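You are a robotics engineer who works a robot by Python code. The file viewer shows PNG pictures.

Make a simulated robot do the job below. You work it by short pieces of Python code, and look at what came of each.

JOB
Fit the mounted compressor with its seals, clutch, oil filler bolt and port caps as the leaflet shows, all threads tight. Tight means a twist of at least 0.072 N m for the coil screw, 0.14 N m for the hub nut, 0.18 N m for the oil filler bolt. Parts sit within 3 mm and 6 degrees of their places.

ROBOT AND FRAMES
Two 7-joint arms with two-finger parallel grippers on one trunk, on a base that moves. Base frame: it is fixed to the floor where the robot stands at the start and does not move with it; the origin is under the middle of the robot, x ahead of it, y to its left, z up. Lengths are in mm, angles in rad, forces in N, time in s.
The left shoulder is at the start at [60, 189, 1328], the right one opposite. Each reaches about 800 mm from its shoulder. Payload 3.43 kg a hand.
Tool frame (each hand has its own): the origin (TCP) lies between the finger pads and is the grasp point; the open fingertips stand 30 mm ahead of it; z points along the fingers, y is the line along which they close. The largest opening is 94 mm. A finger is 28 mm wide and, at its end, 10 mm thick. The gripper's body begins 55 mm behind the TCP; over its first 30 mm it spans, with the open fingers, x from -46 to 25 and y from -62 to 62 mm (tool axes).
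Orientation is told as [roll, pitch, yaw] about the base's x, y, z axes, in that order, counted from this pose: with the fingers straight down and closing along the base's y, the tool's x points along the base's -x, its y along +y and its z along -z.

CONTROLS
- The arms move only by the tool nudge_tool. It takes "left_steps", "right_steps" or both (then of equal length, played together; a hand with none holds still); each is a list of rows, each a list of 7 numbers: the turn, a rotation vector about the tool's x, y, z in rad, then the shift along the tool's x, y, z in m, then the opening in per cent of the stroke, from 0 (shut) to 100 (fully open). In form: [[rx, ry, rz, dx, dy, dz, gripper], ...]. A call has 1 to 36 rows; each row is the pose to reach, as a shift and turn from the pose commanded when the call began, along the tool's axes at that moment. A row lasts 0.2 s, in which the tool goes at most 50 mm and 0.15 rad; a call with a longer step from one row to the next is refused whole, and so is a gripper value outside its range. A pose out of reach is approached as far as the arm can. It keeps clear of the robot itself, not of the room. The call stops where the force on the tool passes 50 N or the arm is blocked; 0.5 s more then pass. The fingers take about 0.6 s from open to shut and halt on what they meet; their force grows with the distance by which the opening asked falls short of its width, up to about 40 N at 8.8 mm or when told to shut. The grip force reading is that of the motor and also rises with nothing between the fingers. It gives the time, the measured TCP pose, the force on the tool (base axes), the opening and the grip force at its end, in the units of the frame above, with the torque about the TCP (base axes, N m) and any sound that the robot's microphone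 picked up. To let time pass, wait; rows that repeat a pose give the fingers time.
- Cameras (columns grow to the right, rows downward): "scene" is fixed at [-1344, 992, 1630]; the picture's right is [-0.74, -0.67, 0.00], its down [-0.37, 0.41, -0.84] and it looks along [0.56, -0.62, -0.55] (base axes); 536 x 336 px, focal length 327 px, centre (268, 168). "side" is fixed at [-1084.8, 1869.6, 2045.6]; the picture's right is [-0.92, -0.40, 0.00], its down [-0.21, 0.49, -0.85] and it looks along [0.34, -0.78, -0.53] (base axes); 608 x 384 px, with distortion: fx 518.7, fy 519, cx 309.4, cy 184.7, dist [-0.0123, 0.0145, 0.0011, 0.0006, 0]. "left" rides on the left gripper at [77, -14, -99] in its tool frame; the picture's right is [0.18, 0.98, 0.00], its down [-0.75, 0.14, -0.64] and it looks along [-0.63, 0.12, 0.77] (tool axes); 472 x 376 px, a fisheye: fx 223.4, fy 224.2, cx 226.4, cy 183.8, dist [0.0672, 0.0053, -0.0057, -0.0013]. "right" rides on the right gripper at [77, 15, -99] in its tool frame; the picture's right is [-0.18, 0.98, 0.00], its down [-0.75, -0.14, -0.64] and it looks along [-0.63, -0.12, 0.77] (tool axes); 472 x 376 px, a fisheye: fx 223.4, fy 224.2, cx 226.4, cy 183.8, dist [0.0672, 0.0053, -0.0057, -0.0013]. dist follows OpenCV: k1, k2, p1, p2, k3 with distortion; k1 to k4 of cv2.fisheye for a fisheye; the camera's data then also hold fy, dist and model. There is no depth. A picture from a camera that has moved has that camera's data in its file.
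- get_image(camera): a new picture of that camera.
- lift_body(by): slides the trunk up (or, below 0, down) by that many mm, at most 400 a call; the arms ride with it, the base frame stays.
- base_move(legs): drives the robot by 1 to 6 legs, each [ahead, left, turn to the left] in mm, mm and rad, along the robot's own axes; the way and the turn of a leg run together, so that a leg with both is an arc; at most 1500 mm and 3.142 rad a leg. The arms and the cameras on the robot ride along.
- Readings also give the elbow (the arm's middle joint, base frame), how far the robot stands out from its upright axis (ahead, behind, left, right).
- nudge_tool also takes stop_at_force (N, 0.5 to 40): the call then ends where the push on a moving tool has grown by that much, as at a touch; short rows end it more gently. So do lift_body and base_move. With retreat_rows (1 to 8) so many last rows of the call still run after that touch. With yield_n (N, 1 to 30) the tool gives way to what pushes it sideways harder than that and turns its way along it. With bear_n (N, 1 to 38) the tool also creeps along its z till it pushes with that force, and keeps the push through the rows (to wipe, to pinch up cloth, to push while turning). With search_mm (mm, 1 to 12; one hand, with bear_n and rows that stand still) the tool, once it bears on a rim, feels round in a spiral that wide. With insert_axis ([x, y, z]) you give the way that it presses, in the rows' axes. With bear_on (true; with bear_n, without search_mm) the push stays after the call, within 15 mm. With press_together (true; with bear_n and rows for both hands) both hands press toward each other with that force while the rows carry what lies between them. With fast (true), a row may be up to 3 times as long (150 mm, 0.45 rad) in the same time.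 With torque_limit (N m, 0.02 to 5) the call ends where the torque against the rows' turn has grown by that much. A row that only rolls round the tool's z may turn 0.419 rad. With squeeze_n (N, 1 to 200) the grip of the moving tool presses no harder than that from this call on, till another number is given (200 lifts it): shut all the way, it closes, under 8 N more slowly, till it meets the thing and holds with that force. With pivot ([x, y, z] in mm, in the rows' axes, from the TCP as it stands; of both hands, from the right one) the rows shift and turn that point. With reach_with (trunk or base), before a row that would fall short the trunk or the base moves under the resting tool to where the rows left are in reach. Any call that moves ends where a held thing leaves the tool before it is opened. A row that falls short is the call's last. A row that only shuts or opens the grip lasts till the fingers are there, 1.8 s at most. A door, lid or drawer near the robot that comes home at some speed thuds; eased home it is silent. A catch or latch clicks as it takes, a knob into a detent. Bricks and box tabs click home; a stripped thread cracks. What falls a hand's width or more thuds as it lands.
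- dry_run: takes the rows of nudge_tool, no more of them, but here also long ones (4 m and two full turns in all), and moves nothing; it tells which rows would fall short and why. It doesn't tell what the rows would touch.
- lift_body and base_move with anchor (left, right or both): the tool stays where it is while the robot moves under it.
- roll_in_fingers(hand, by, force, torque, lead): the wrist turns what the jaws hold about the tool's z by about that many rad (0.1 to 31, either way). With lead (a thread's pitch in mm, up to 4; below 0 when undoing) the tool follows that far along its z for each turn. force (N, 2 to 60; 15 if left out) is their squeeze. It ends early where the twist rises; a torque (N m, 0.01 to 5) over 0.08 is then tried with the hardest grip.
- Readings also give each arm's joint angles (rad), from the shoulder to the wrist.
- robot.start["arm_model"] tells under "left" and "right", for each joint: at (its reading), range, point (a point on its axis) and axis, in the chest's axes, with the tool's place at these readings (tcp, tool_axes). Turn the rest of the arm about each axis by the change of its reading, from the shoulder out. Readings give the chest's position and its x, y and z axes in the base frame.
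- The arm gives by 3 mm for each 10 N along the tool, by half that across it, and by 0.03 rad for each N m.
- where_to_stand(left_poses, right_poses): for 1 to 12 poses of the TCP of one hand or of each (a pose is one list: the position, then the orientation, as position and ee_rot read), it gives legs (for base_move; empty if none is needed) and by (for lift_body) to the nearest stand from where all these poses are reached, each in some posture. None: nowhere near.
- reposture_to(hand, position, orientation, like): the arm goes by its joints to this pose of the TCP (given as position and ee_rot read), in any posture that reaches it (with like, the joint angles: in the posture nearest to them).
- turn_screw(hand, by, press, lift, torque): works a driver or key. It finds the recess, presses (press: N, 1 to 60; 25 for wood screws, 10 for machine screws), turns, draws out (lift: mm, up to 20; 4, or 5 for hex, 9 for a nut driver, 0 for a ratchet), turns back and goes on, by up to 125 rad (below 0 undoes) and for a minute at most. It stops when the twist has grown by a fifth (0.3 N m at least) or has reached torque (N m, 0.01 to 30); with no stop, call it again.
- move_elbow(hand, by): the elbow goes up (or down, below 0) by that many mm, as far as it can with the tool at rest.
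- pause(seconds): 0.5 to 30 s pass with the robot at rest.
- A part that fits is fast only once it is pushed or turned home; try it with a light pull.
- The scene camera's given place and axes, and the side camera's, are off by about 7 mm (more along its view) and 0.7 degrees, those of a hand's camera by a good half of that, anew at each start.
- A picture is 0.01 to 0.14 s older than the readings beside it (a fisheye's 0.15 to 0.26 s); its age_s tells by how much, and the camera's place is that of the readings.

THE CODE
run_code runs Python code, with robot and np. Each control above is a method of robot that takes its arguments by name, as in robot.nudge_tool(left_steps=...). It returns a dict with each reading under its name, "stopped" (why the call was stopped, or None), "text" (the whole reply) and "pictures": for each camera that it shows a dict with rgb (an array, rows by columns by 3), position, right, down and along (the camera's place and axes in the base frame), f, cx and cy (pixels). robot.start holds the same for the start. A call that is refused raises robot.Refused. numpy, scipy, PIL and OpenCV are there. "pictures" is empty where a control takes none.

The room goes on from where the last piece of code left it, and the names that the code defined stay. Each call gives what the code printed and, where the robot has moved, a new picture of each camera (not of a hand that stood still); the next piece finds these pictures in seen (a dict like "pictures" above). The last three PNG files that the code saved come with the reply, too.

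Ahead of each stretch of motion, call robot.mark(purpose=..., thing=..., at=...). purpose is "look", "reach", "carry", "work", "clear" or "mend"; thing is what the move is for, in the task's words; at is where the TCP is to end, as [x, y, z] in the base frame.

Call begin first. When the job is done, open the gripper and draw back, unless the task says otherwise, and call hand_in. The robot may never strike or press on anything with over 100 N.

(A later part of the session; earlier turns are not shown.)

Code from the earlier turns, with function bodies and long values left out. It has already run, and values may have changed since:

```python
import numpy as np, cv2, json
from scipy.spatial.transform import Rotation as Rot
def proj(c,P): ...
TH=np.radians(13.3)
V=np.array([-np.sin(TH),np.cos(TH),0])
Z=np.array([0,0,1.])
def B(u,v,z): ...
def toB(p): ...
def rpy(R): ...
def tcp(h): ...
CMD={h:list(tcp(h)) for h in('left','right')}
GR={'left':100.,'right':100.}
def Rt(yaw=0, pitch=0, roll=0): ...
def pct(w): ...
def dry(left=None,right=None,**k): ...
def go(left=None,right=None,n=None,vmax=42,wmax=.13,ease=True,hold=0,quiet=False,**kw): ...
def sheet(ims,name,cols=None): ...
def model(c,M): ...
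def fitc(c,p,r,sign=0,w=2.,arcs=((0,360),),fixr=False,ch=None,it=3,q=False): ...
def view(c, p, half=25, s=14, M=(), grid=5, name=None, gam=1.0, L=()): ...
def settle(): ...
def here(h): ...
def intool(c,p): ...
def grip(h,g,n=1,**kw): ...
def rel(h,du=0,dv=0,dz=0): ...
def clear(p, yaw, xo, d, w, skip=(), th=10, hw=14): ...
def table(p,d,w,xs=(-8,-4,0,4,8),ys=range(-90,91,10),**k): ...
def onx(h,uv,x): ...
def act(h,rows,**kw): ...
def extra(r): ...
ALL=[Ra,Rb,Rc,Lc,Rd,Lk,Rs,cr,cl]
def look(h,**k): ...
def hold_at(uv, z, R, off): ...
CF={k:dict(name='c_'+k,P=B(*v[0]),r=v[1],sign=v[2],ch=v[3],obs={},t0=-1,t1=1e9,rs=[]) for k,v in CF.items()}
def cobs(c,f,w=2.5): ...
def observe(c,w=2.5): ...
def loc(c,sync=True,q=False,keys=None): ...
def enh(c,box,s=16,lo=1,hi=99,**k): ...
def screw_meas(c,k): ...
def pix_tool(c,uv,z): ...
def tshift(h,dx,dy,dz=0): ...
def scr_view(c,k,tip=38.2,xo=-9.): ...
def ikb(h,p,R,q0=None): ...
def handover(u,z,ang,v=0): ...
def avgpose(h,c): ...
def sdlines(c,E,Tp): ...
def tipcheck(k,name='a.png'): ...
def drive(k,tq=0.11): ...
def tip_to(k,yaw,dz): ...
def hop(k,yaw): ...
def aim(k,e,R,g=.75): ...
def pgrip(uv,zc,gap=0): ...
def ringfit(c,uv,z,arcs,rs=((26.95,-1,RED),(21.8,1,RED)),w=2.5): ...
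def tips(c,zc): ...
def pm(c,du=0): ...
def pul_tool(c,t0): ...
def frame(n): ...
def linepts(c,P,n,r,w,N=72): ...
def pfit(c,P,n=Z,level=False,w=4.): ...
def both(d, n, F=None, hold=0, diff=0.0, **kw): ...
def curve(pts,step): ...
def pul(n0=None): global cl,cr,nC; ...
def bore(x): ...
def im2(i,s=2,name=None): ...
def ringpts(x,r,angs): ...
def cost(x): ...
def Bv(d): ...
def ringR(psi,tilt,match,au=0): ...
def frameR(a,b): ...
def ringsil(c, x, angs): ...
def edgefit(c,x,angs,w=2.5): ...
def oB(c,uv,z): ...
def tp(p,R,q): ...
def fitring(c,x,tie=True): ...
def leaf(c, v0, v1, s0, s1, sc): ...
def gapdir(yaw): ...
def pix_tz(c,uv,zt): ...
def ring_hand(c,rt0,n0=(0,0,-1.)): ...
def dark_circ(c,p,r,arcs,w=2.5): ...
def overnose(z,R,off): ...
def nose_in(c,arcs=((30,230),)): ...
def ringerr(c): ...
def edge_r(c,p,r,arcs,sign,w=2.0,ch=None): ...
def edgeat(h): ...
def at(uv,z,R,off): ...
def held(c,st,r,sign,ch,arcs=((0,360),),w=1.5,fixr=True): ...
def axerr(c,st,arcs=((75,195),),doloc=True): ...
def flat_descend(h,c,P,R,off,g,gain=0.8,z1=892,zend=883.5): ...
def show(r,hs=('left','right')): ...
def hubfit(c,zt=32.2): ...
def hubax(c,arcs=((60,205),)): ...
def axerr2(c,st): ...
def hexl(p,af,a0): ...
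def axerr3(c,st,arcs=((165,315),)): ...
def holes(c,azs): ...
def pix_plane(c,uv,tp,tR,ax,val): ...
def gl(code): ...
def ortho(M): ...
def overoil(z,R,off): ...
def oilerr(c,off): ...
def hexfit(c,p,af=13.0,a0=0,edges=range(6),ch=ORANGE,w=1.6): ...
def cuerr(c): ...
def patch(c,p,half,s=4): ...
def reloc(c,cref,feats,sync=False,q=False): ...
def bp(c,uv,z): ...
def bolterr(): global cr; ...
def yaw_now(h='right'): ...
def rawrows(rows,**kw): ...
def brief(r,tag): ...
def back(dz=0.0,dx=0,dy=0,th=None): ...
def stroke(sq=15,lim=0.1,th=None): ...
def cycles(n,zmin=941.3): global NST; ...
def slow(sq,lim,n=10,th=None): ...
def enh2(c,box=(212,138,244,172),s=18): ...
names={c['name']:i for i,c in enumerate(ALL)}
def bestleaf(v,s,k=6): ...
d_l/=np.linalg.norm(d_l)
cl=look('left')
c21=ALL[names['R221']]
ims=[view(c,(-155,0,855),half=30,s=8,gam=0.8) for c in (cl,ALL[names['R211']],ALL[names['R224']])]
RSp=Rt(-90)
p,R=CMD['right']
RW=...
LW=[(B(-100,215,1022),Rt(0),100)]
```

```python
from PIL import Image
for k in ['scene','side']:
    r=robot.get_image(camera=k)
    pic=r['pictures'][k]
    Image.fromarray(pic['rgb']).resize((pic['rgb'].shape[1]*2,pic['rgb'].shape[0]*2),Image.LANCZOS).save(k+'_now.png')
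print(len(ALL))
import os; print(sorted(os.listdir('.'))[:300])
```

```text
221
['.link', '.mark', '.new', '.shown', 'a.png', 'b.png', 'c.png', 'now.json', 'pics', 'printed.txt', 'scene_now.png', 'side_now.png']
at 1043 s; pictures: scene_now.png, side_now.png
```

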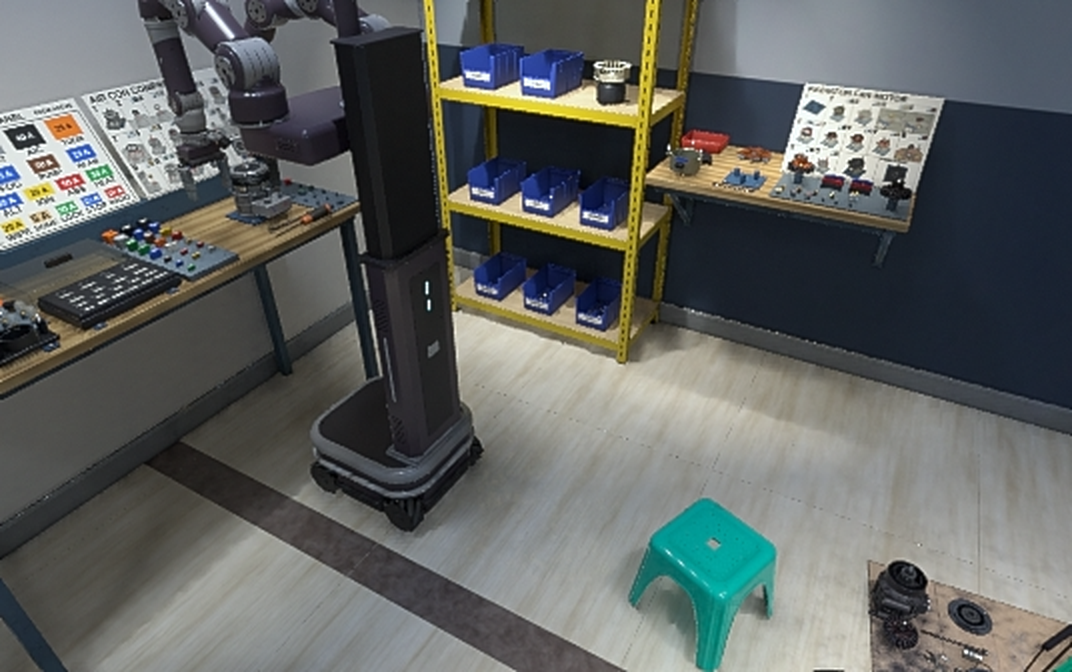

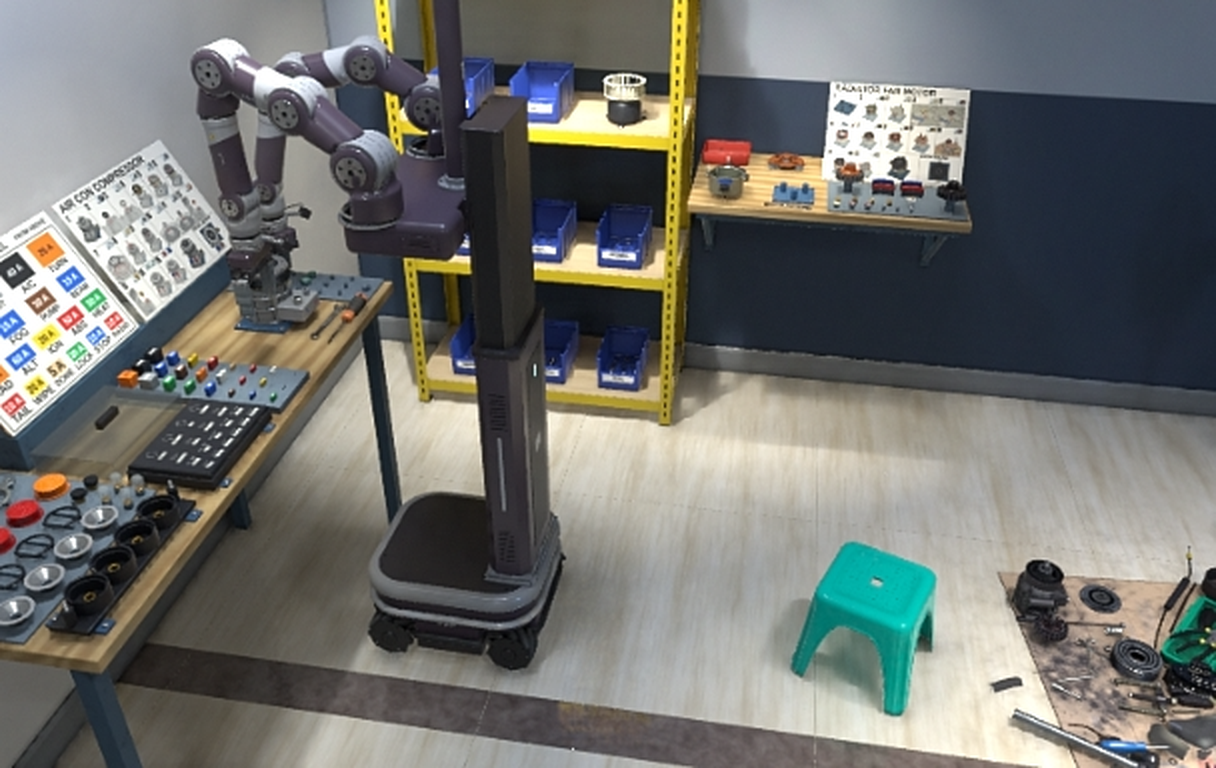

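```python
for i,c in enumerate(ALL):
    print(i,c['name'],np.round(toB(c['tp'])),np.round(np.degrees(rpy(Rot.from_euler('z',-TH).as_matrix()@c['tR']))),end=' | ')
print()
c=look('right',sync=False); im2(-1,2,'a.png')
```

```text
-52. -90.] | 49 R91 [ -72.   -7. 1122.] [-0.  1. 55.] | 50 L92 [ -87.  165. 1033.] [  0. -52. -90.] | 51 R93 [   5.  -63. 1144.] [ 0. -0. 60.] | 52 L94 [ -87.  165. 1033.] [  0. -52. -90.] | 53 R95 [   3.  -62. 1132.] [ 0. -0. 60.] | 54 L96 [ -87.  165. 1033.] [  0. -52. -90.] | 55 R97 [   4.  -58. 1130.] [  -0.    0. -107.] | 56 L98 [ -87.  165. 1033.] [  0. -52. -90.] | 57 R99 [   3.  -58. 1128.] [ -0.   0. -88.] | 58 L100 [ -87.  165. 1033.] [  0. -52. -90.] | 59 R101 [   4.  -60. 1122.] [-0.  1. 24.] | 60 L102 [ -87.  165. 1033.] [  0. -52. -90.] | 61 R103 [   2.   48. 1143.] [ -0.  -1. -45.] | 62 L104 [ -87.  165. 1033.] [  0. -52. -90.] | 63 R105 [   2.   48. 1132.] [  0.  -0. -45.] | 64 L106 [ -87.  165. 1033.] [  0. -52. -90.] | 65 R107 [   2.   48. 1129.] [   0.    0. -102.] | 66 L108 [ -87.  165. 1033.] [  0. -52. -90.] | 67 R109 [   2.   49. 1128.] [ -0.  -0. -81.] | 68 L110 [ -87.  165. 1033.] [  0. -52. -90.] | 69 R111 [   3.   48. 1121.] [ -0.   0. -52.] | 70 L112 [ -87.  165. 1033.] [  0. -52. -90.] | 71 R113 [-121.  -30. 1124.] [  0.  35. -90.] | 72 L114 [ -87.  165. 1033.] [  0. -52. -90.] | 73 L115 [-123.   58. 1119.] [  1. -52. -90.] | 74 L116 [-120.   16. 1091.] [  0. -52. -90.] | 75 L117 [-203.  -17.  906.] [  0.  -0. -90.] | 76 L118 [-167.  215.  917.] [ -0. -15. -90.] | 77 R119 [-163.   84.  913.] [ -0. -15.  90.] | 78 L120 [-165.  206.  887.] [ -0. -14. -90.] | 79 R121 [-165.   92.  884.] [ -0. -14.  90.] | 80 L122 [-166.  206.  902.] [ -1. -14. -90.] | 81 R123 [-166.   93.  896.] [  0. -13.  89.] | 82 L124 [ -14.   52.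 1062.] [ -0. -14. -90.] | 83 R125 [ -15.  -61. 1063.] [ -0. -14.  90.] | 84 L126 [ -14.   52. 1062.] [ -0. -14. -90.] | 85 R127 [ -15.  -61. 1063.] [ -0. -14.  90.] | 86 L128 [ -15.   53. 1035.] [ -0. -13. -90.] | 87 R129 [ -16.  -60. 1032.] [ -0. -13.  90.] | 88 L130 [ -16.   50. 1031.] [ -0. -13. -90.] | 89 R131 [ -16.  -63. 1027.] [ -0. -13.  90.] | 90 L132 [ -16.   51. 1026.] [ -0. -13. -90.] | 91 R133 [ -16.  -63. 1023.] [ -0. -14.  90.] | 92 L134 [ -16.   50. 1018.] [ -0. -13. -90.] | 93 R135 [ -16.  -63. 1016.] [ -0. -14.  90.] | 94 L136 [ -17.   51. 1007.] [ -0. -13. -90.] | 95 R137 [ -16.  -63. 1006.] [  0. -13.  90.] | 96 L138 [-17.  51. 998.] [ -0. -13. -90.] | 97 R139 [-16. -63. 997.] [  0. -13.  90.] | 98 L140 [-16.  50. 998.] [ -0. -14. -90.] | 99 R141 [-16. -63. 994.] [  0. -13.  90.] | 100 L142 [-17.  49. 997.] [ -0. -14. -90.] | 101 R143 [-16. -63. 994.] [  0. -14.  90.] | 102 L144 [ -15.   81. 1032.] [ -0. -15. -90.] | 103 R145 [ -15.  -89. 1031.] [  0. -15.  90.] | 104 R146 [ 115. -201.  925.] [ 10.   6. -49.] | 105 L147 [-106.  152. 1010.] [-0.  0.  0.] | 106 R148 [ 120. -195.  905.] [ 13.  13. -54.] | 107 R149 [ 121. -194.  894.] [ 13.  13. -54.] | 108 R150 [ 121. -194.  893.] [ 12.  13. -54.] | 109 R151 [ -19.    3. 1053.] [  0.  -0. -51.] | 110 L152 [-106.  177. 1010.] [-0.  0.  0.] | 111 R153 [ -20.   -1. 1020.] [  0.  -0. -51.] | 112 L154 [-106.  177. 1010.] [-0.  0.  0.] | 113 R155 [ -20.    1. 1017.] [  0.  -0. -51.] | 114 R156 [ -21.    0. 1015.] [  0.  -0. -51.] | 115 L157 [-106.  177. 1010.] [-0.  0.  0.] | 116 R158 [ -21.   -0. 1015.] [ -0.   0. -51.] | 117 L159 [-106.  177. 1010.] [-0.  0.  0.] | 118 R160 [ -15.   -5. 1017.] [ -0.   0. -51.] | 119 R161 [ -15.   -6. 1015.] [ -0.   0. -51.] | 120 L162 [-106.  178. 1010.] [-0.  0.  0.] | 121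 R163 [ -15.   -6. 1015.] [ -0.   0. -51.] | 122 R164 [ -20.   -1. 1021.] [ -0.  12. -51.] | 123 R165 [ -19.   -1. 1017.] [ -1.  12. -51.] | 124 L166 [-107.  178. 1010.] [-0.  0.  0.] | 125 R167 [ -94. -185.  898.] [ 0.  0. 18.] | 126 R168 [ -93. -182.  885.] [ 0.  0. 18.] | 127 R169 [ -92. -182.  885.] [ 0.  0. 18.] | 128 R170 [ -96. -182.  911.] [ 0.  0. 18.] | 129 R171 [ -16.   -4. 1054.] [  0.  -0. -45.] | 130 L172 [-107.  178. 1009.] [-0.  0.  0.] | 131 R173 [ -15.   -6. 1044.] [  0.  -0. -45.] | 132 L174 [-107.  178. 1009.] [-0.  0.  0.] | 133 R175 [ -18.   -5. 1041.] [  0.  -0. -45.] | 134 L176 [-107.  178. 1009.] [-0.  0.  0.] | 135 R177 [ -17.   -4. 1040.] [  0.  -0. -45.] | 136 L178 [-107.  178. 1009.] [-0.  0.  0.] | 137 R179 [ -16.   -5. 1026.] [  0.  -0. -45.] | 138 L180 [-107.  178. 1009.] [-0.  0.  0.] | 139 L181 [-107.  178. 1009.] [-0.  0.  0.] | 140 R182 [ -17.   -3. 1050.] [  0.  -0. -45.] | 141 R183 [-156. -220.  903.] [  0.   0. -22.] | 142 R184 [-158. -217.  885.] [  0.   0. -22.] | 143 R185 [ -14.   -4. 1052.] [  0.  -0. -45.] | 144 L186 [-106.  178. 1009.] [-0.  0.  0.] | 145 R187 [ -18.   -7. 1044.] [  0.  -0. -45.] | 146 L188 [-106.  178. 1009.] [-0.  0.  0.] | 147 R189 [ -18.   -5. 1043.] [  0.  -0. -45.] | 148 L190 [-106.  178. 1009.] [-0.  0.  0.] | 149 R191 [ -16.   -5. 1041.] [  0.  -0. -45.] | 150 L192 [-106.  178. 1009.] [-0.  0.  0.] | 151 R193 [ -17.   -4. 1028.] [  0.  -0. -45.] | 152 L194 [-106.  178. 1009.] [-0.  0.  0.] | 153 L195 [-106.  178. 1009.] [-0.  0.  0.] | 154 R196 [ -18.   -4. 1051.] [  0.  -0. -45.] | 155 L197 [ -74.  177. 1006.] [ 0. -0.  0.] | 156 R198 [ -34.  -65. 1049.] [ -0.  -0. -46.] | 157 L199 [106. 146. 922.] [ 0.  0. -0.] | 158 R200 [ -64. -230.  910.] [  0.   0. -50.] | 159 L201 [104. 145. 888.] [-0. -0.  0.]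 | 160 L202 [104. 144. 888.] [-0. -0.  0.] | 161 L203 [ -15.   -6. 1063.] [-0. -0. -0.] | 162 L204 [ -15.   -6. 1043.] [-0. -0. -0.] | 163 L205 [ -15.   -7. 1038.] [ 0. -0. -0.] | 164 L206 [ -15.   -6. 1023.] [ 0.  0. -0.] | 165 L207 [ -16.   -6. 1023.] [ 0.  0. -0.] | 166 L208 [-101.  178. 1024.] [ 0. -0. -0.] | 167 R209 [ -64. -230.  910.] [  0.   0. -50.] | 168 R210 [ -64. -231.  886.] [  0.   1. -50.] | 169 R211 [ -12.  -11. 1049.] [  0.   0. -48.] | 170 L212 [-101.  178. 1022.] [-0.  0.  0.] | 171 R213 [ -13.  -11. 1046.] [  0.  -0. -48.] | 172 L214 [-101.  178. 1022.] [-0.  0.  0.] | 173 R215 [ -13.  -11. 1041.] [  0.   0. -48.] | 174 L216 [-101.  178. 1022.] [-0.  0.  0.] | 175 R217 [ -11.  -10. 1033.] [  0.  -0. -48.] | 176 L218 [-101.  178. 1022.] [-0.  0.  0.] | 177 L219 [-101.  178. 1022.] [-0.  0.  0.] | 178 R220 [ -12.  -11. 1054.] [  0.  -0. -48.] | 179 R221 [ -24. -138.  911.] [ 0. -0. 60.] | 180 R222 [ -27. -137.  896.] [ 0.  0. 60.] | 181 R223 [ -26. -137.  897.] [ 0. -0. 60.] | 182 R224 [ -14.   -4. 1052.] [ 0. -0. 60.] | 183 L225 [-101.  178. 1022.] [-0.  0.  0.] | 184 R226 [ -16.   -6. 1046.] [ 0. -0. 60.] | 185 R227 [ -16.   -6. 1040.] [ 0. -0. 60.] | 186 L228 [-101.  179. 1022.] [-0. -0.  0.] | 187 R229 [ -16.   -7. 1036.] [   0.    0. -121.] | 188 L230 [-101.  178. 1022.] [-0.  0.  0.] | 189 R231 [ -15.   -6. 1036.] [ 0.  0. 40.] | 190 L232 [-101.  178. 1022.] [-0.  0.  0.] | 191 R233 [ -16.   -6. 1053.] [ 0. -0. 40.] | 192 L234 [-101.  178. 1022.] [-0.  0.  0.] | 193 R236 [   4. -134.  902.] [ -0.  -0. -10.] | 194 R237 [   5. -132.  886.] [ -0.  -0. -10.] | 195 R238 [-15. -95. 948.] [ 0. -0. 80.] | 196 R239 [-15. -96. 942.] [ 0. -0. 80.] | 197 R240 [-16. -95. 941.] [ 0. -0. 80.] | 198 R241 [-16. -97. 953.] [ 0. -0. 80.] | 199 R242 [  26. -218.  913.]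 [-0. -0. 60.] | 200 R243 [  28. -216.  899.] [-0.  0. 60.] | 201 R244 [  27. -215.  900.] [-0. -0. 60.] | 202 R245 [  27. -216.  917.] [-0. -0. 60.] | 203 R246 [-14. -91. 965.] [  0.   0. 105.] | 204 R247 [-15. -88. 955.] [ -0.   0. 105.] | 205 R248 [-15. -87. 951.] [ -0.   0. 105.] | 206 R249 [-14. -88. 950.] [ -0.   0. 105.] | 207 R250 [-17. -89. 949.] [ -0.   0. 105.] | 208 R251 [-16. -89. 950.] [ -0.   0. 105.] | 209 R252 [-16. -88. 947.] [ -0.   0. 105.] | 210 R253 [-15. -87. 947.] [-0. -0. 62.] | 211 R254 [-17. -89. 946.] [  0.   0. 118.] | 212 R255 [-16. -90. 946.] [  0.  -0. 118.] | 213 R256 [-16. -90. 945.] [  0.  -0. 118.] | 214 R257 [-15. -89. 945.] [ -0.  -0. 113.] | 215 R258 [-17. -90. 941.] [  0.   0. 113.] | 216 R259 [-15. -89. 943.] [ 0.  0. 73.] | 217 R260 [-15. -90. 943.] [ 0.  1. 71.] | 218 R261 [-15. -89. 942.] [  0.   0. 111.] | 219 R262 [-15. -90. 942.] [ 0.  0. 70.] | 220 L263 [-101.  178. 1023.] [-0. -0. -0.] | 
R264 tcp [-14.61 -89.92 942.38] tilt [ 0.26  0.42 69.67] vs cmd [0. 0. 0.]
at 1043 s; pictures: a.png
```

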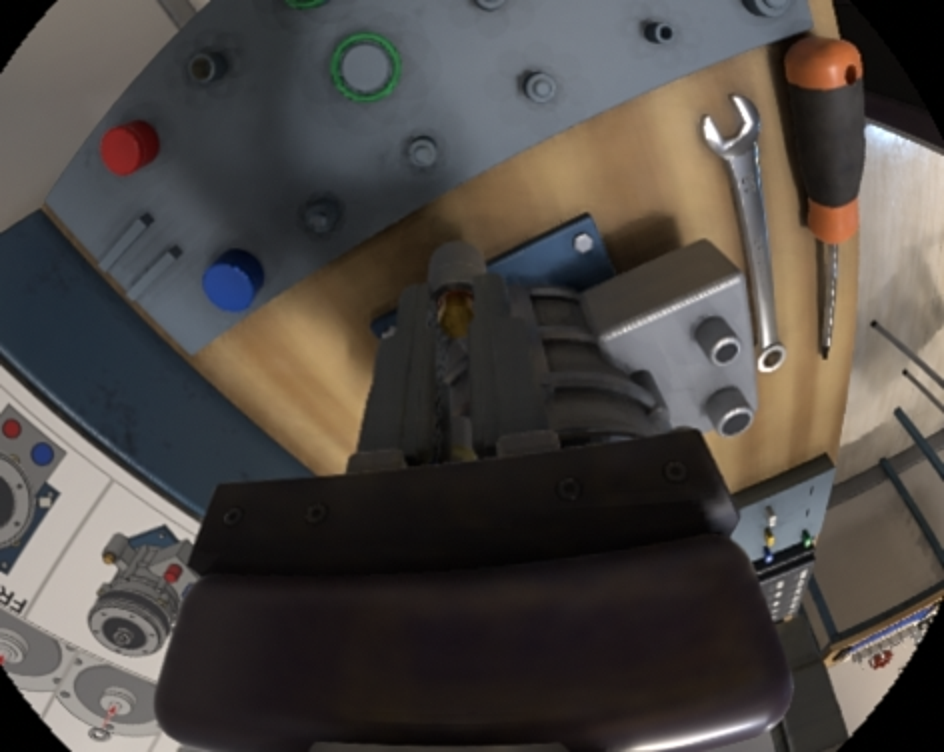

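```python
for i,c in enumerate(ALL[:49]):
    print(i,c['name'],np.round(toB(c['tp'])),np.round(np.degrees(rpy(Rot.from_euler('z',-TH).as_matrix()@c['tR']))),end=' | ')
leaf(ALL[220],-260,220,-10,320,2.5).save('a.png')
leaf(ALL[55],-260,220,-10,320,2.5).save('b.png')
leaf(ALL[157],-260,220,-10,320,2.5).save('c.png')
```

```text
0 R12 [  59. -182.  907.] [  0.   0. -20.] | 1 R13 [  60. -180.  886.] [  0.   0. -20.] | 2 R14 [ -12.   -4. 1047.] [ -0.   0. -20.] | 3 L15 [-102.  160. 1014.] [-0.  0. -0.] | 4 R26 [-154. -164.  902.] [ 0. -0.  0.] | 5 L38 [-25. 181. 912.] [ 0.  0. -0.] | 6 R47 [-138. -138.  909.] [ 0. -0.  0.] | 7 R46 [ -81. -157.  998.] [ 0. -0.  0.] | 8 L48 [-106.  152. 1011.] [-0. -0.  0.] | 9 R51 [ -79.   -8. 1014.] [ 0.  0. -0.] | 10 L52 [-106.  152. 1011.] [-0. -0.  0.] | 11 R53 [-80.  -6. 989.] [0. 0. 0.] | 12 L54 [-106.  153. 1011.] [-0. -0.  0.] | 13 R55 [-80.  -7. 987.] [0. 0. 0.] | 14 R56 [-79.  -7. 983.] [1. 0. 0.] | 15 L57 [-105.  152. 1010.] [ 0. -0.  0.] | 16 R58 [ -83.   -8. 1014.] [1. 0. 0.] | 17 L59 [-106.  153. 1009.] [-0. -0.  0.] | 18 R60 [-133. -187.  910.] [-0. -0. 55.] | 19 R61 [-137. -183.  893.] [ 0. -0. 55.] | 20 R62 [   8.  -68. 1013.] [ -0.   0. 110.] | 21 R63 [  6. -68. 992.] [ -0.   0. 110.] | 22 R64 [  7. -68. 988.] [ -0.   0. 110.] | 23 R65 [  7. -67. 983.] [  0.  -0. 110.] | 24 R66 [   7.  -66. 1015.] [  0.  -0. 110.] | 25 R67 [-140. -223.  906.] [ 0. -0.  0.] | 26 R68 [-138. -217.  897.] [-0.  0. -0.] | 27 R69 [   7.   58. 1012.] [   0.   -0. -110.] | 28 R70 [  6.  56. 991.] [   0.   -0. -110.] | 29 R71 [  6.  55. 985.] [   0.   -0. -110.] | 30 R72 [  7.  55. 983.] [  -0.   -0. -109.] | 31 R73 [   8.   58. 1016.] [   0.   -0. -110.] | 32 L74 [-135.  205. 1009.] [-0. -0.  0.] | 33 L75 [-198.  -28.  921.] [  0.   0. -90.] | 34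 L76 [-201.  -19.  881.] [ -0.   0. -90.] | 35 L77 [-122.   17. 1091.] [ -0. -52. -90.] | 36 R78 [ -52. -164. 1184.] [ -0.  35. -90.] | 37 R79 [-124.  -77. 1190.] [ -0.  35. -91.] | 38 L80 [-122.   18. 1091.] [ -0. -52. -90.] | 39 R81 [-122.  -30. 1125.] [  0.  35. -90.] | 40 R82 [-122.  -30. 1125.] [ -0.  35. -90.] | 41 R83 [ -71.   -9. 1146.] [  0.  -0. -60.] | 42 L84 [ -87.  166. 1033.] [  0. -52. -91.] | 43 R85 [ -72.   -6. 1131.] [ -0.  -0. -60.] | 44 L86 [ -87.  165. 1033.] [  0. -52. -90.] | 45 R87 [ -73.   -6. 1129.] [ -0.   1. -97.] | 46 L88 [ -87.  165. 1033.] [  0. -52. -90.] | 47 R89 [ -71.   -5. 1129.] [ -1.   1. -78.] | 48 L90 [ -87.  165. 1033.] [  0. -52. -90.] |
at 1043 s; pictures: a.png, b.png, c.png
```

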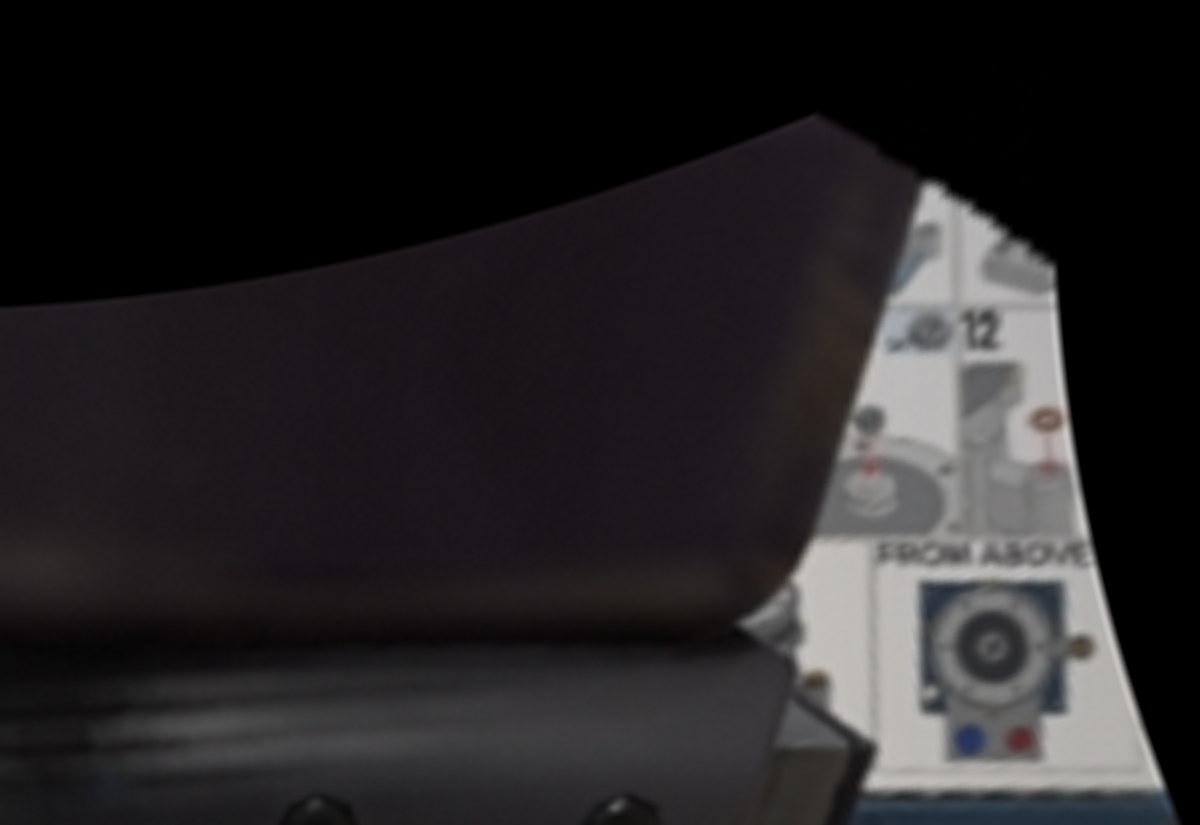

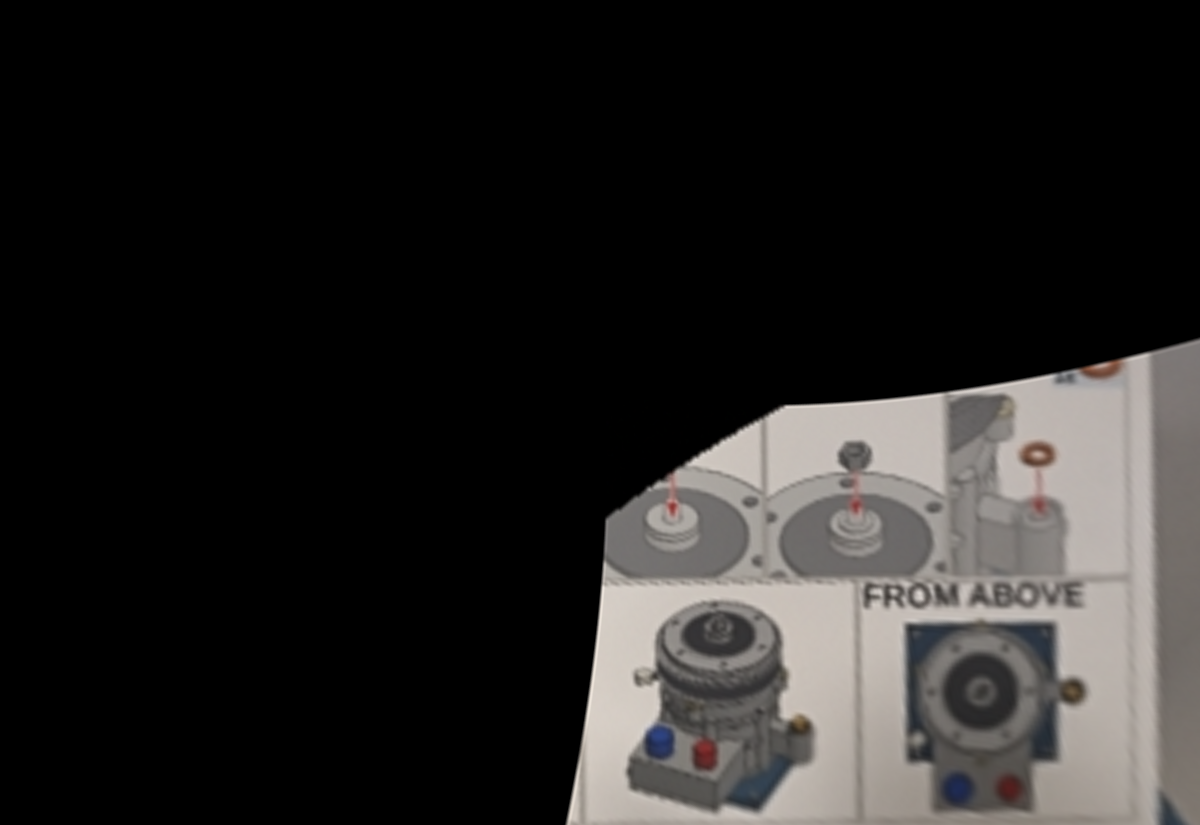

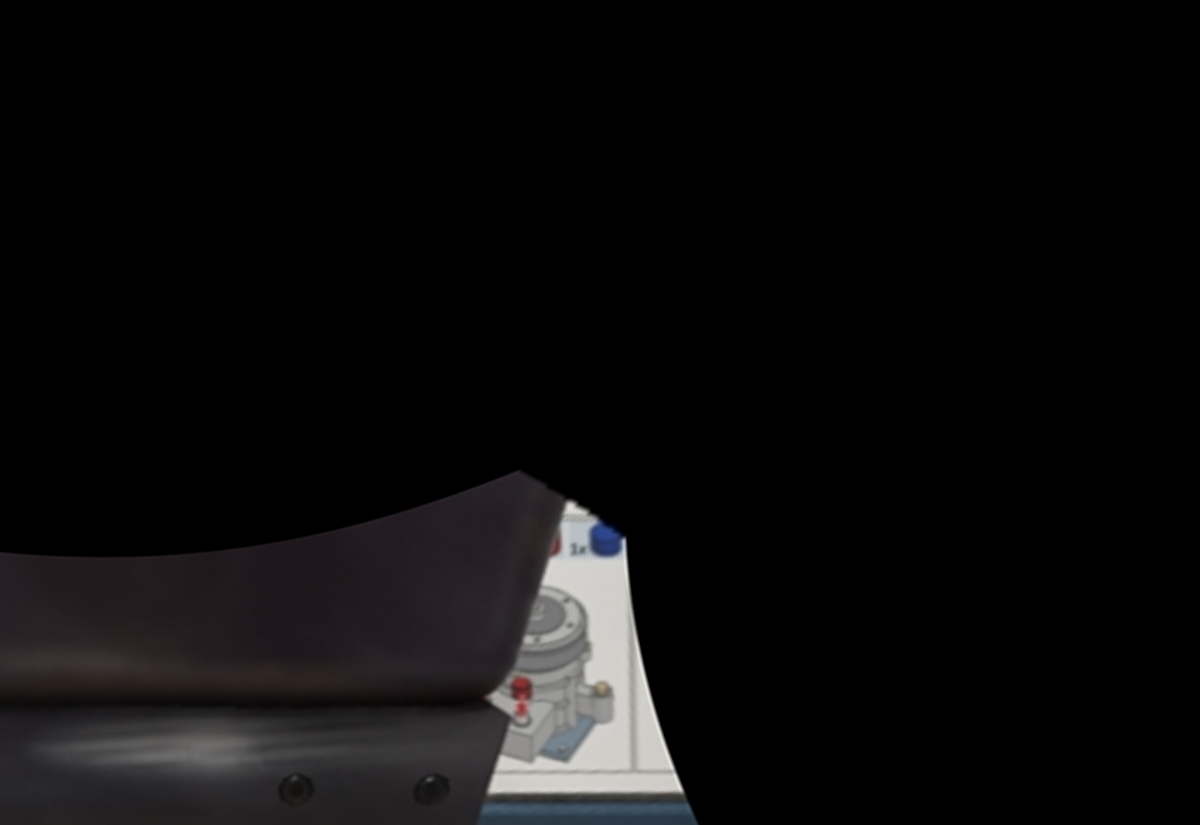

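```python
ims=[leaf(ALL[i],-80,220,-10,130,2.2) for i in (27,31,65,67,83,85,102,103,76,42)]
sheet(ims,'a.png',cols=2)
```

```text
at 1043 s; pictures: a.png
```

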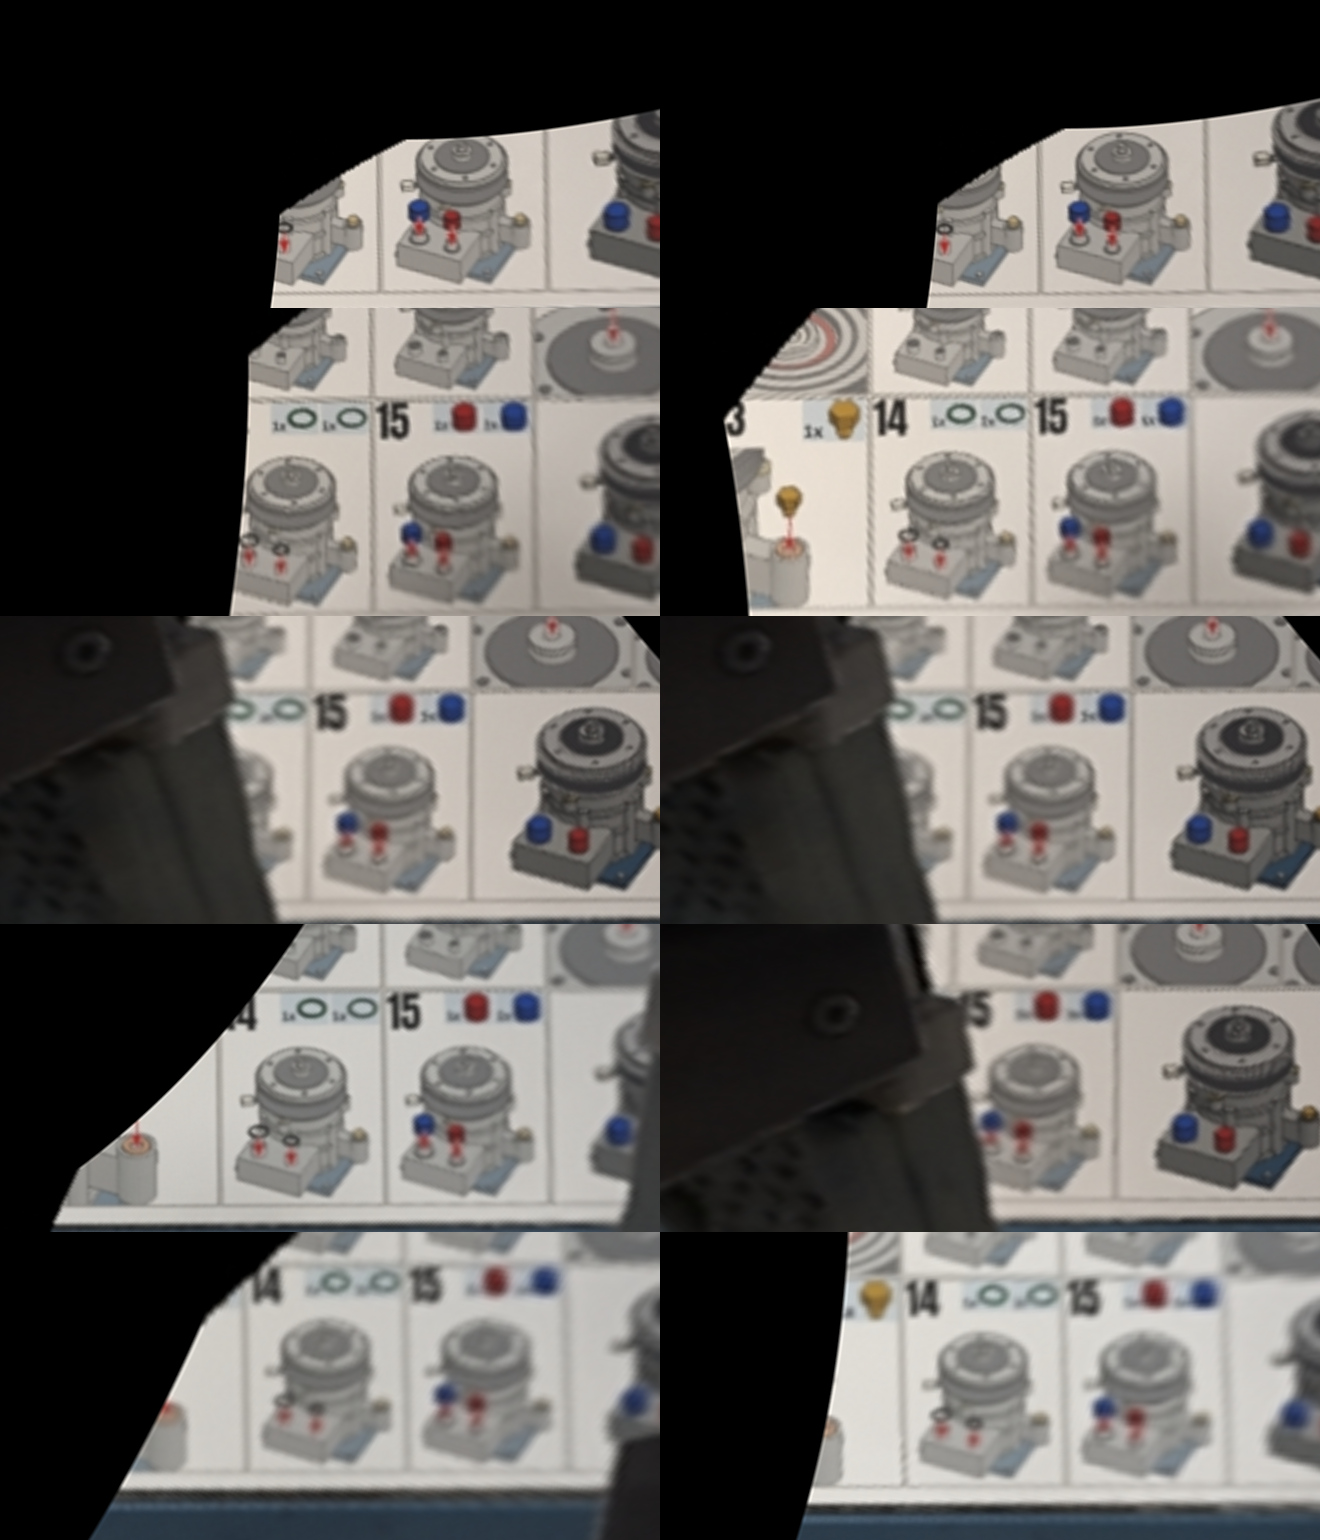

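```python
print([ (np.round(toB(w[0]),1), w[2]) for w in RW], [ (np.round(toB(w[0]),1), w[2]) for w in LW])
print(GR, toB(CMD['right'][0]), toB(CMD['left'][0]))
c=ALL[-1]
view(c,(-155,-10,855),half=100,s=5,grid=10,name='a.png')
view(ALL[79],(-155,-10,855),half=100,s=5,grid=10,name='b.png')
view(ALL[75],(-155,-10,855),half=100,s=5,grid=10,name='c.png')
```

```text
[(array([-14.6, -97.9, 954.4]), 21.27659574468085), (array([ -28., -132.,  975.]), 23.404255319148938), (array([-110., -110., 1000.]), 23.404255319148938), (array([-153.,  -25.,  980.]), 23.404255319148938), (array([-155.,    0.,  915.]), 23.404255319148938)] [(array([-100.,  215., 1022.]), 100)]
{'left': 100, 'right': 0} [-14.61 -89.92 942.38] [-101.03  177.95 1022.8 ]
at 1043 s; pictures: a.png, b.png, c.png
```

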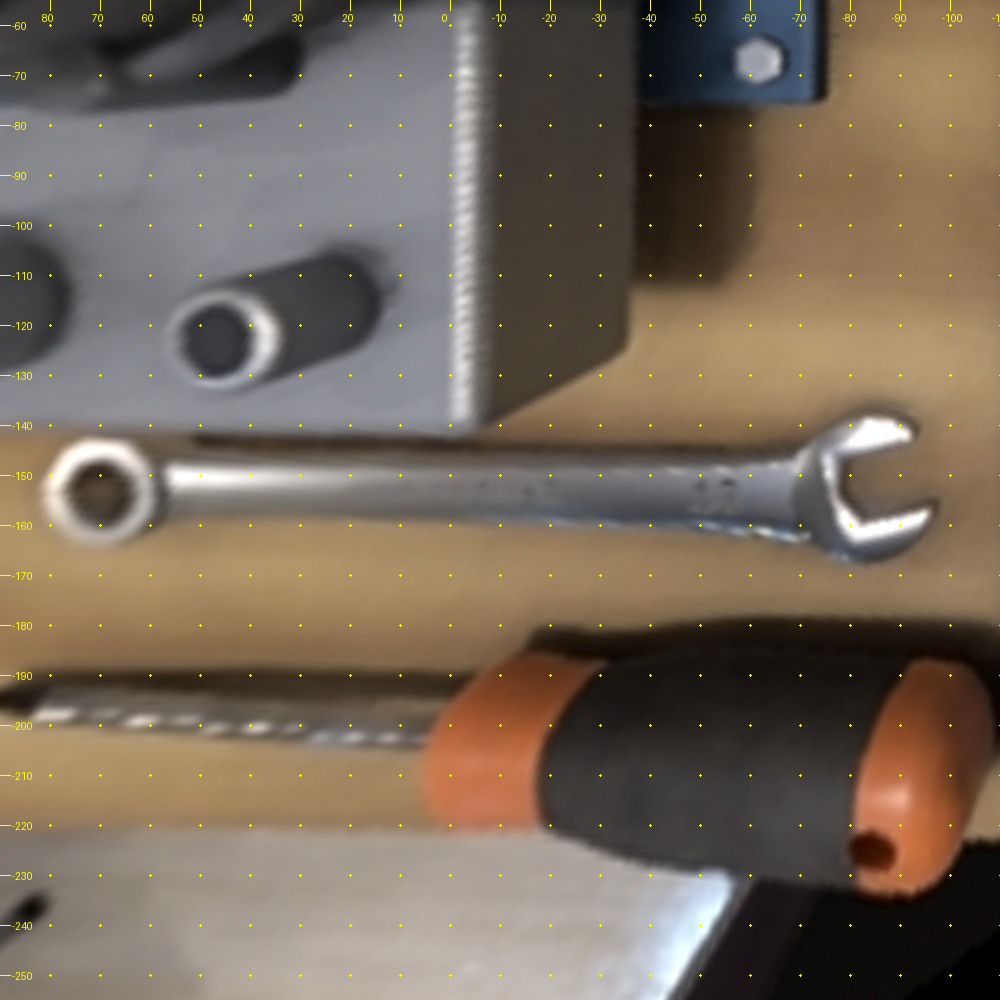

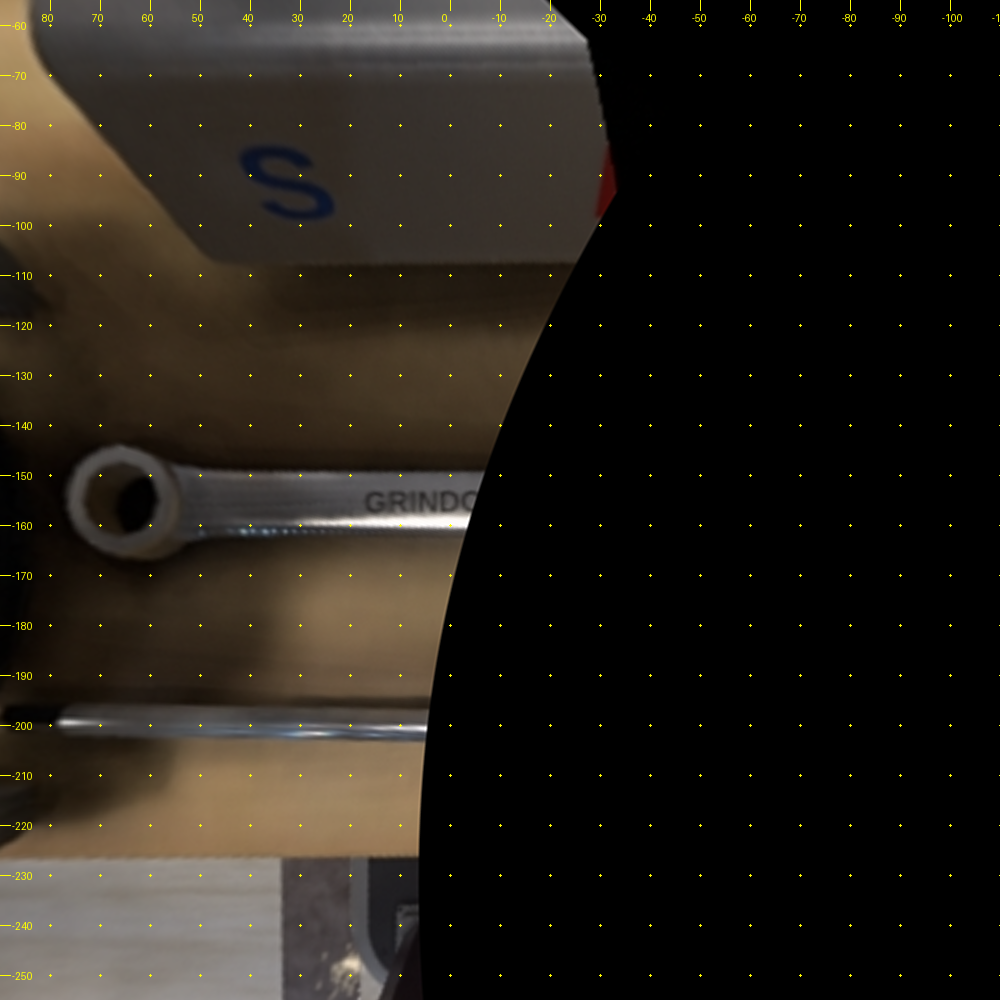

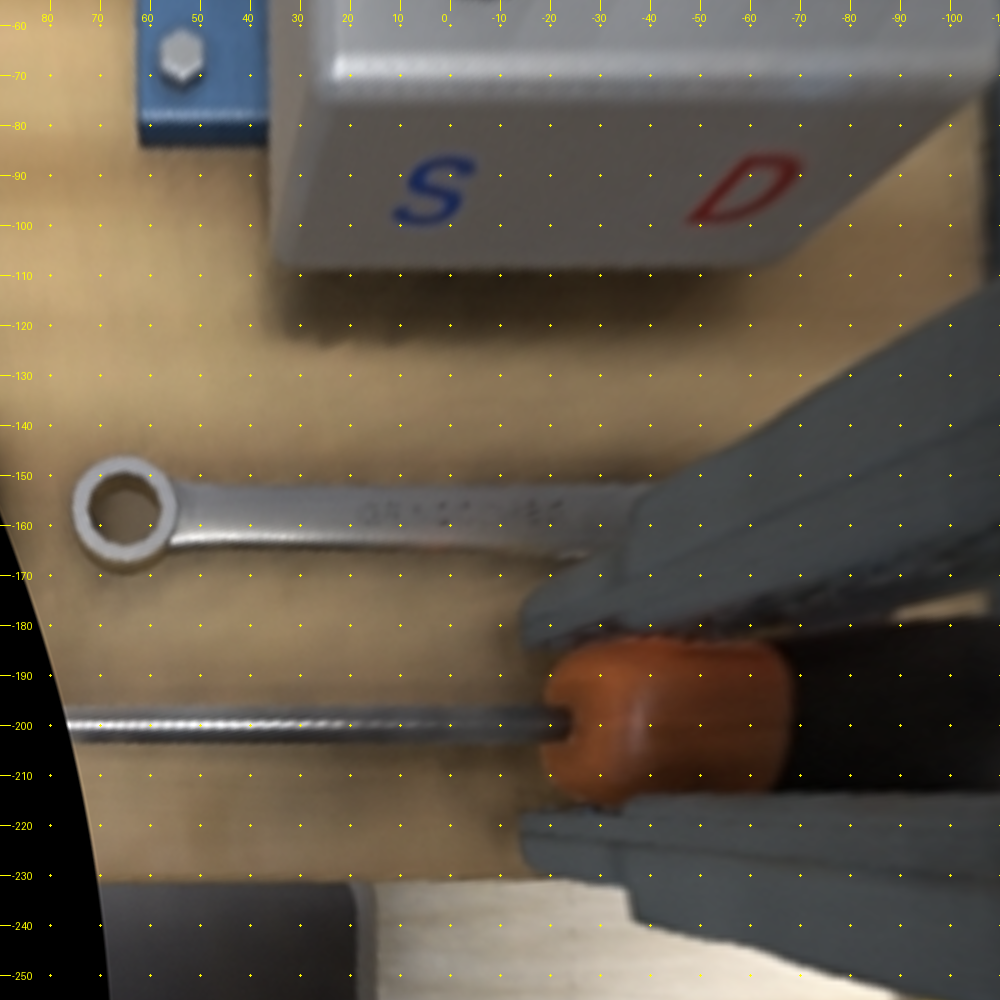

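```python
robot.mark(purpose='clear',thing='oil filler bolt',at=list(map(float,RW[0][0])))
r=rawrows([[0,0,0,0,0,0,pct(20)]]); brief(r,'open')
CMD['right'][0]=ALL[-1]['tp'].copy()
RW[-1]=(B(-156,-6,912),RSp,pct(22))
robot.mark(purpose='reach',thing='spanner',at=list(map(float,RW[-1][0])))
r=go(right=RW,left=LW,n=28)
settle(); c=look('right'); loc(c); im2(-1,2,'a.png')
```

```text
open t 1044.1 p [-15.4 -88.2 942.8] yaw 69.5 F [-1.1, -0.3, 0.8] Tz 0.01 w 19.7 gf 0.1  
left meas-target [ 2.15 -1.67 -0.6 ]
right meas-target [0.02 3.41 1.8 ]
t 1050.8 stopped: None
left B [ -97.85  213.33 1021.4 ] rpy [0.001, -0.002, 0.232] F [0.3, 0.0, -1.3] T [0.0, 0.02, -0.02] w 94.0 gf 0.0
right B [-155.98   -2.59  913.8 ] rpy [0.004, -0.003, -1.336] F [-0.2, 0.8, -0.4] T [0.02, 0.01, -0.04] w 21.5 gf 0.0
R265 tcp [-155.15   -3.    913.84] tilt [  0.24  -0.07 -89.96] vs cmd [0.85 3.   1.84]
loc ['portL', 'psL', 'spring'] d [ 0.1  -0.23 -0.54] px 0.08 tcp [-155.05   -3.23  913.3 ]
at 1051 s; pictures: scene, right, left, side, a.png
```

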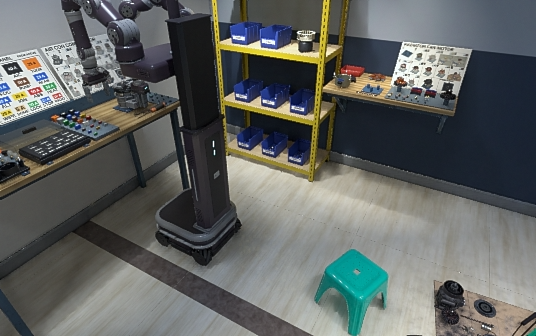

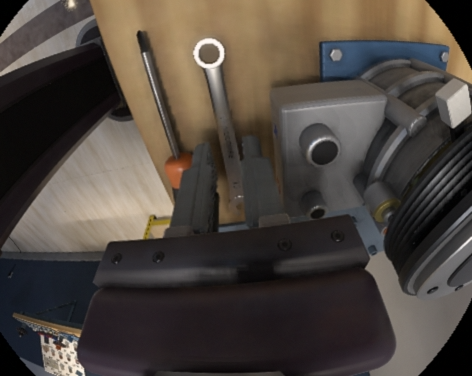

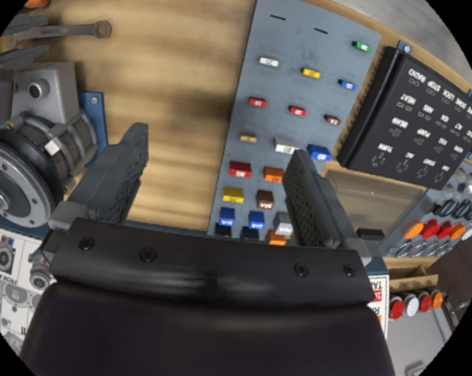

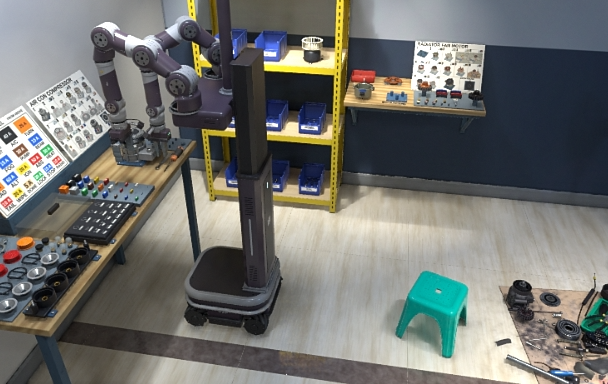

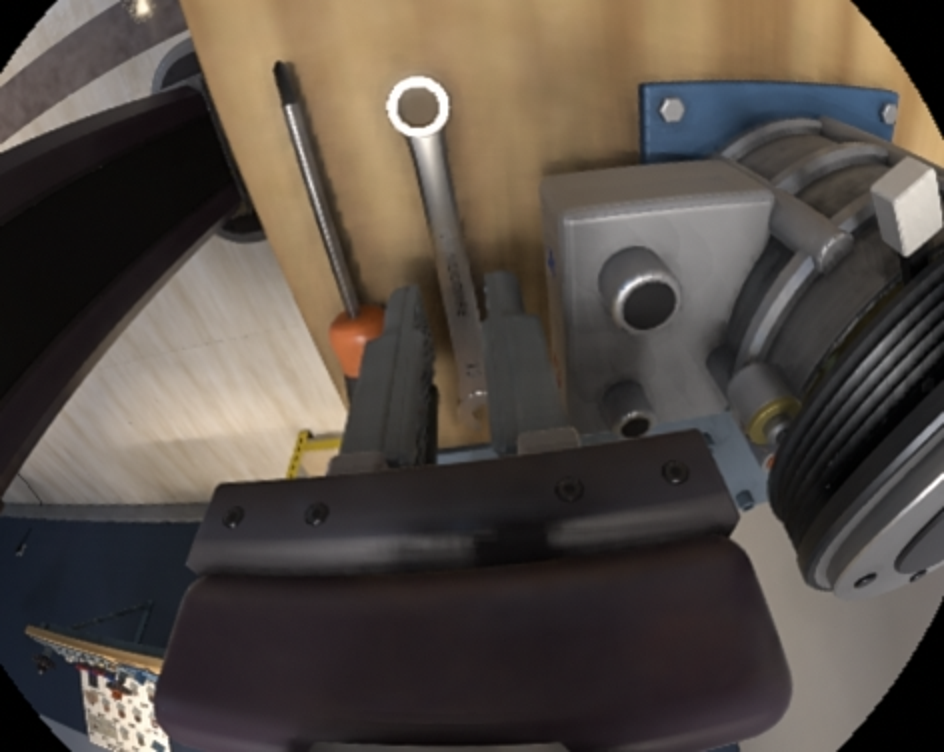

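```python
c265=c
print(CF['spring']['P'], toB(CF['spring']['P']), {k:v for k,v in CF['spring'].items() if k not in('obs','P')})
fitc(c,(-156.3,64.3,857.7),10.3,sign=-1)
fitc(c,(-156.3,64.3,857.7),7.1,sign=1)
view(c,(-156,10,854.5),half=75,s=7,grid=10,name='a.png')
view(c,(-156.3,64.3,857.7),half=16,s=28,grid=5,name='b.png')
view(c,(-101.9,16.2,923.9),half=25,s=18,grid=5,name='c.png')
```

```text
[368.31 241.24 857.69] [-156.19   63.88  857.69] {'name': 'c_spring', 'r': 7.122765533475869, 'sign': 1, 'ch': None, 't0': -1, 't1': 1000000000.0, 'rs': [np.float64(6.524078778132891), np.float64(7.180092750945878), np.float64(6.624015874502535), np.float64(6.824941937213497), np.float64(7.184779869683388), np.float64(7.122765533475869), np.float64(7.208049596171801), np.float64(7.052680649152276), np.float64(7.201875056784328)]}
circle [-156.31   64.02  857.7 ] r 10.34 n 72 mad 0.08
circle [-156.29   63.9   857.7 ] r 7.06 n 72 mad 0.09
at 1051 s; pictures: a.png, b.png, c.png
```

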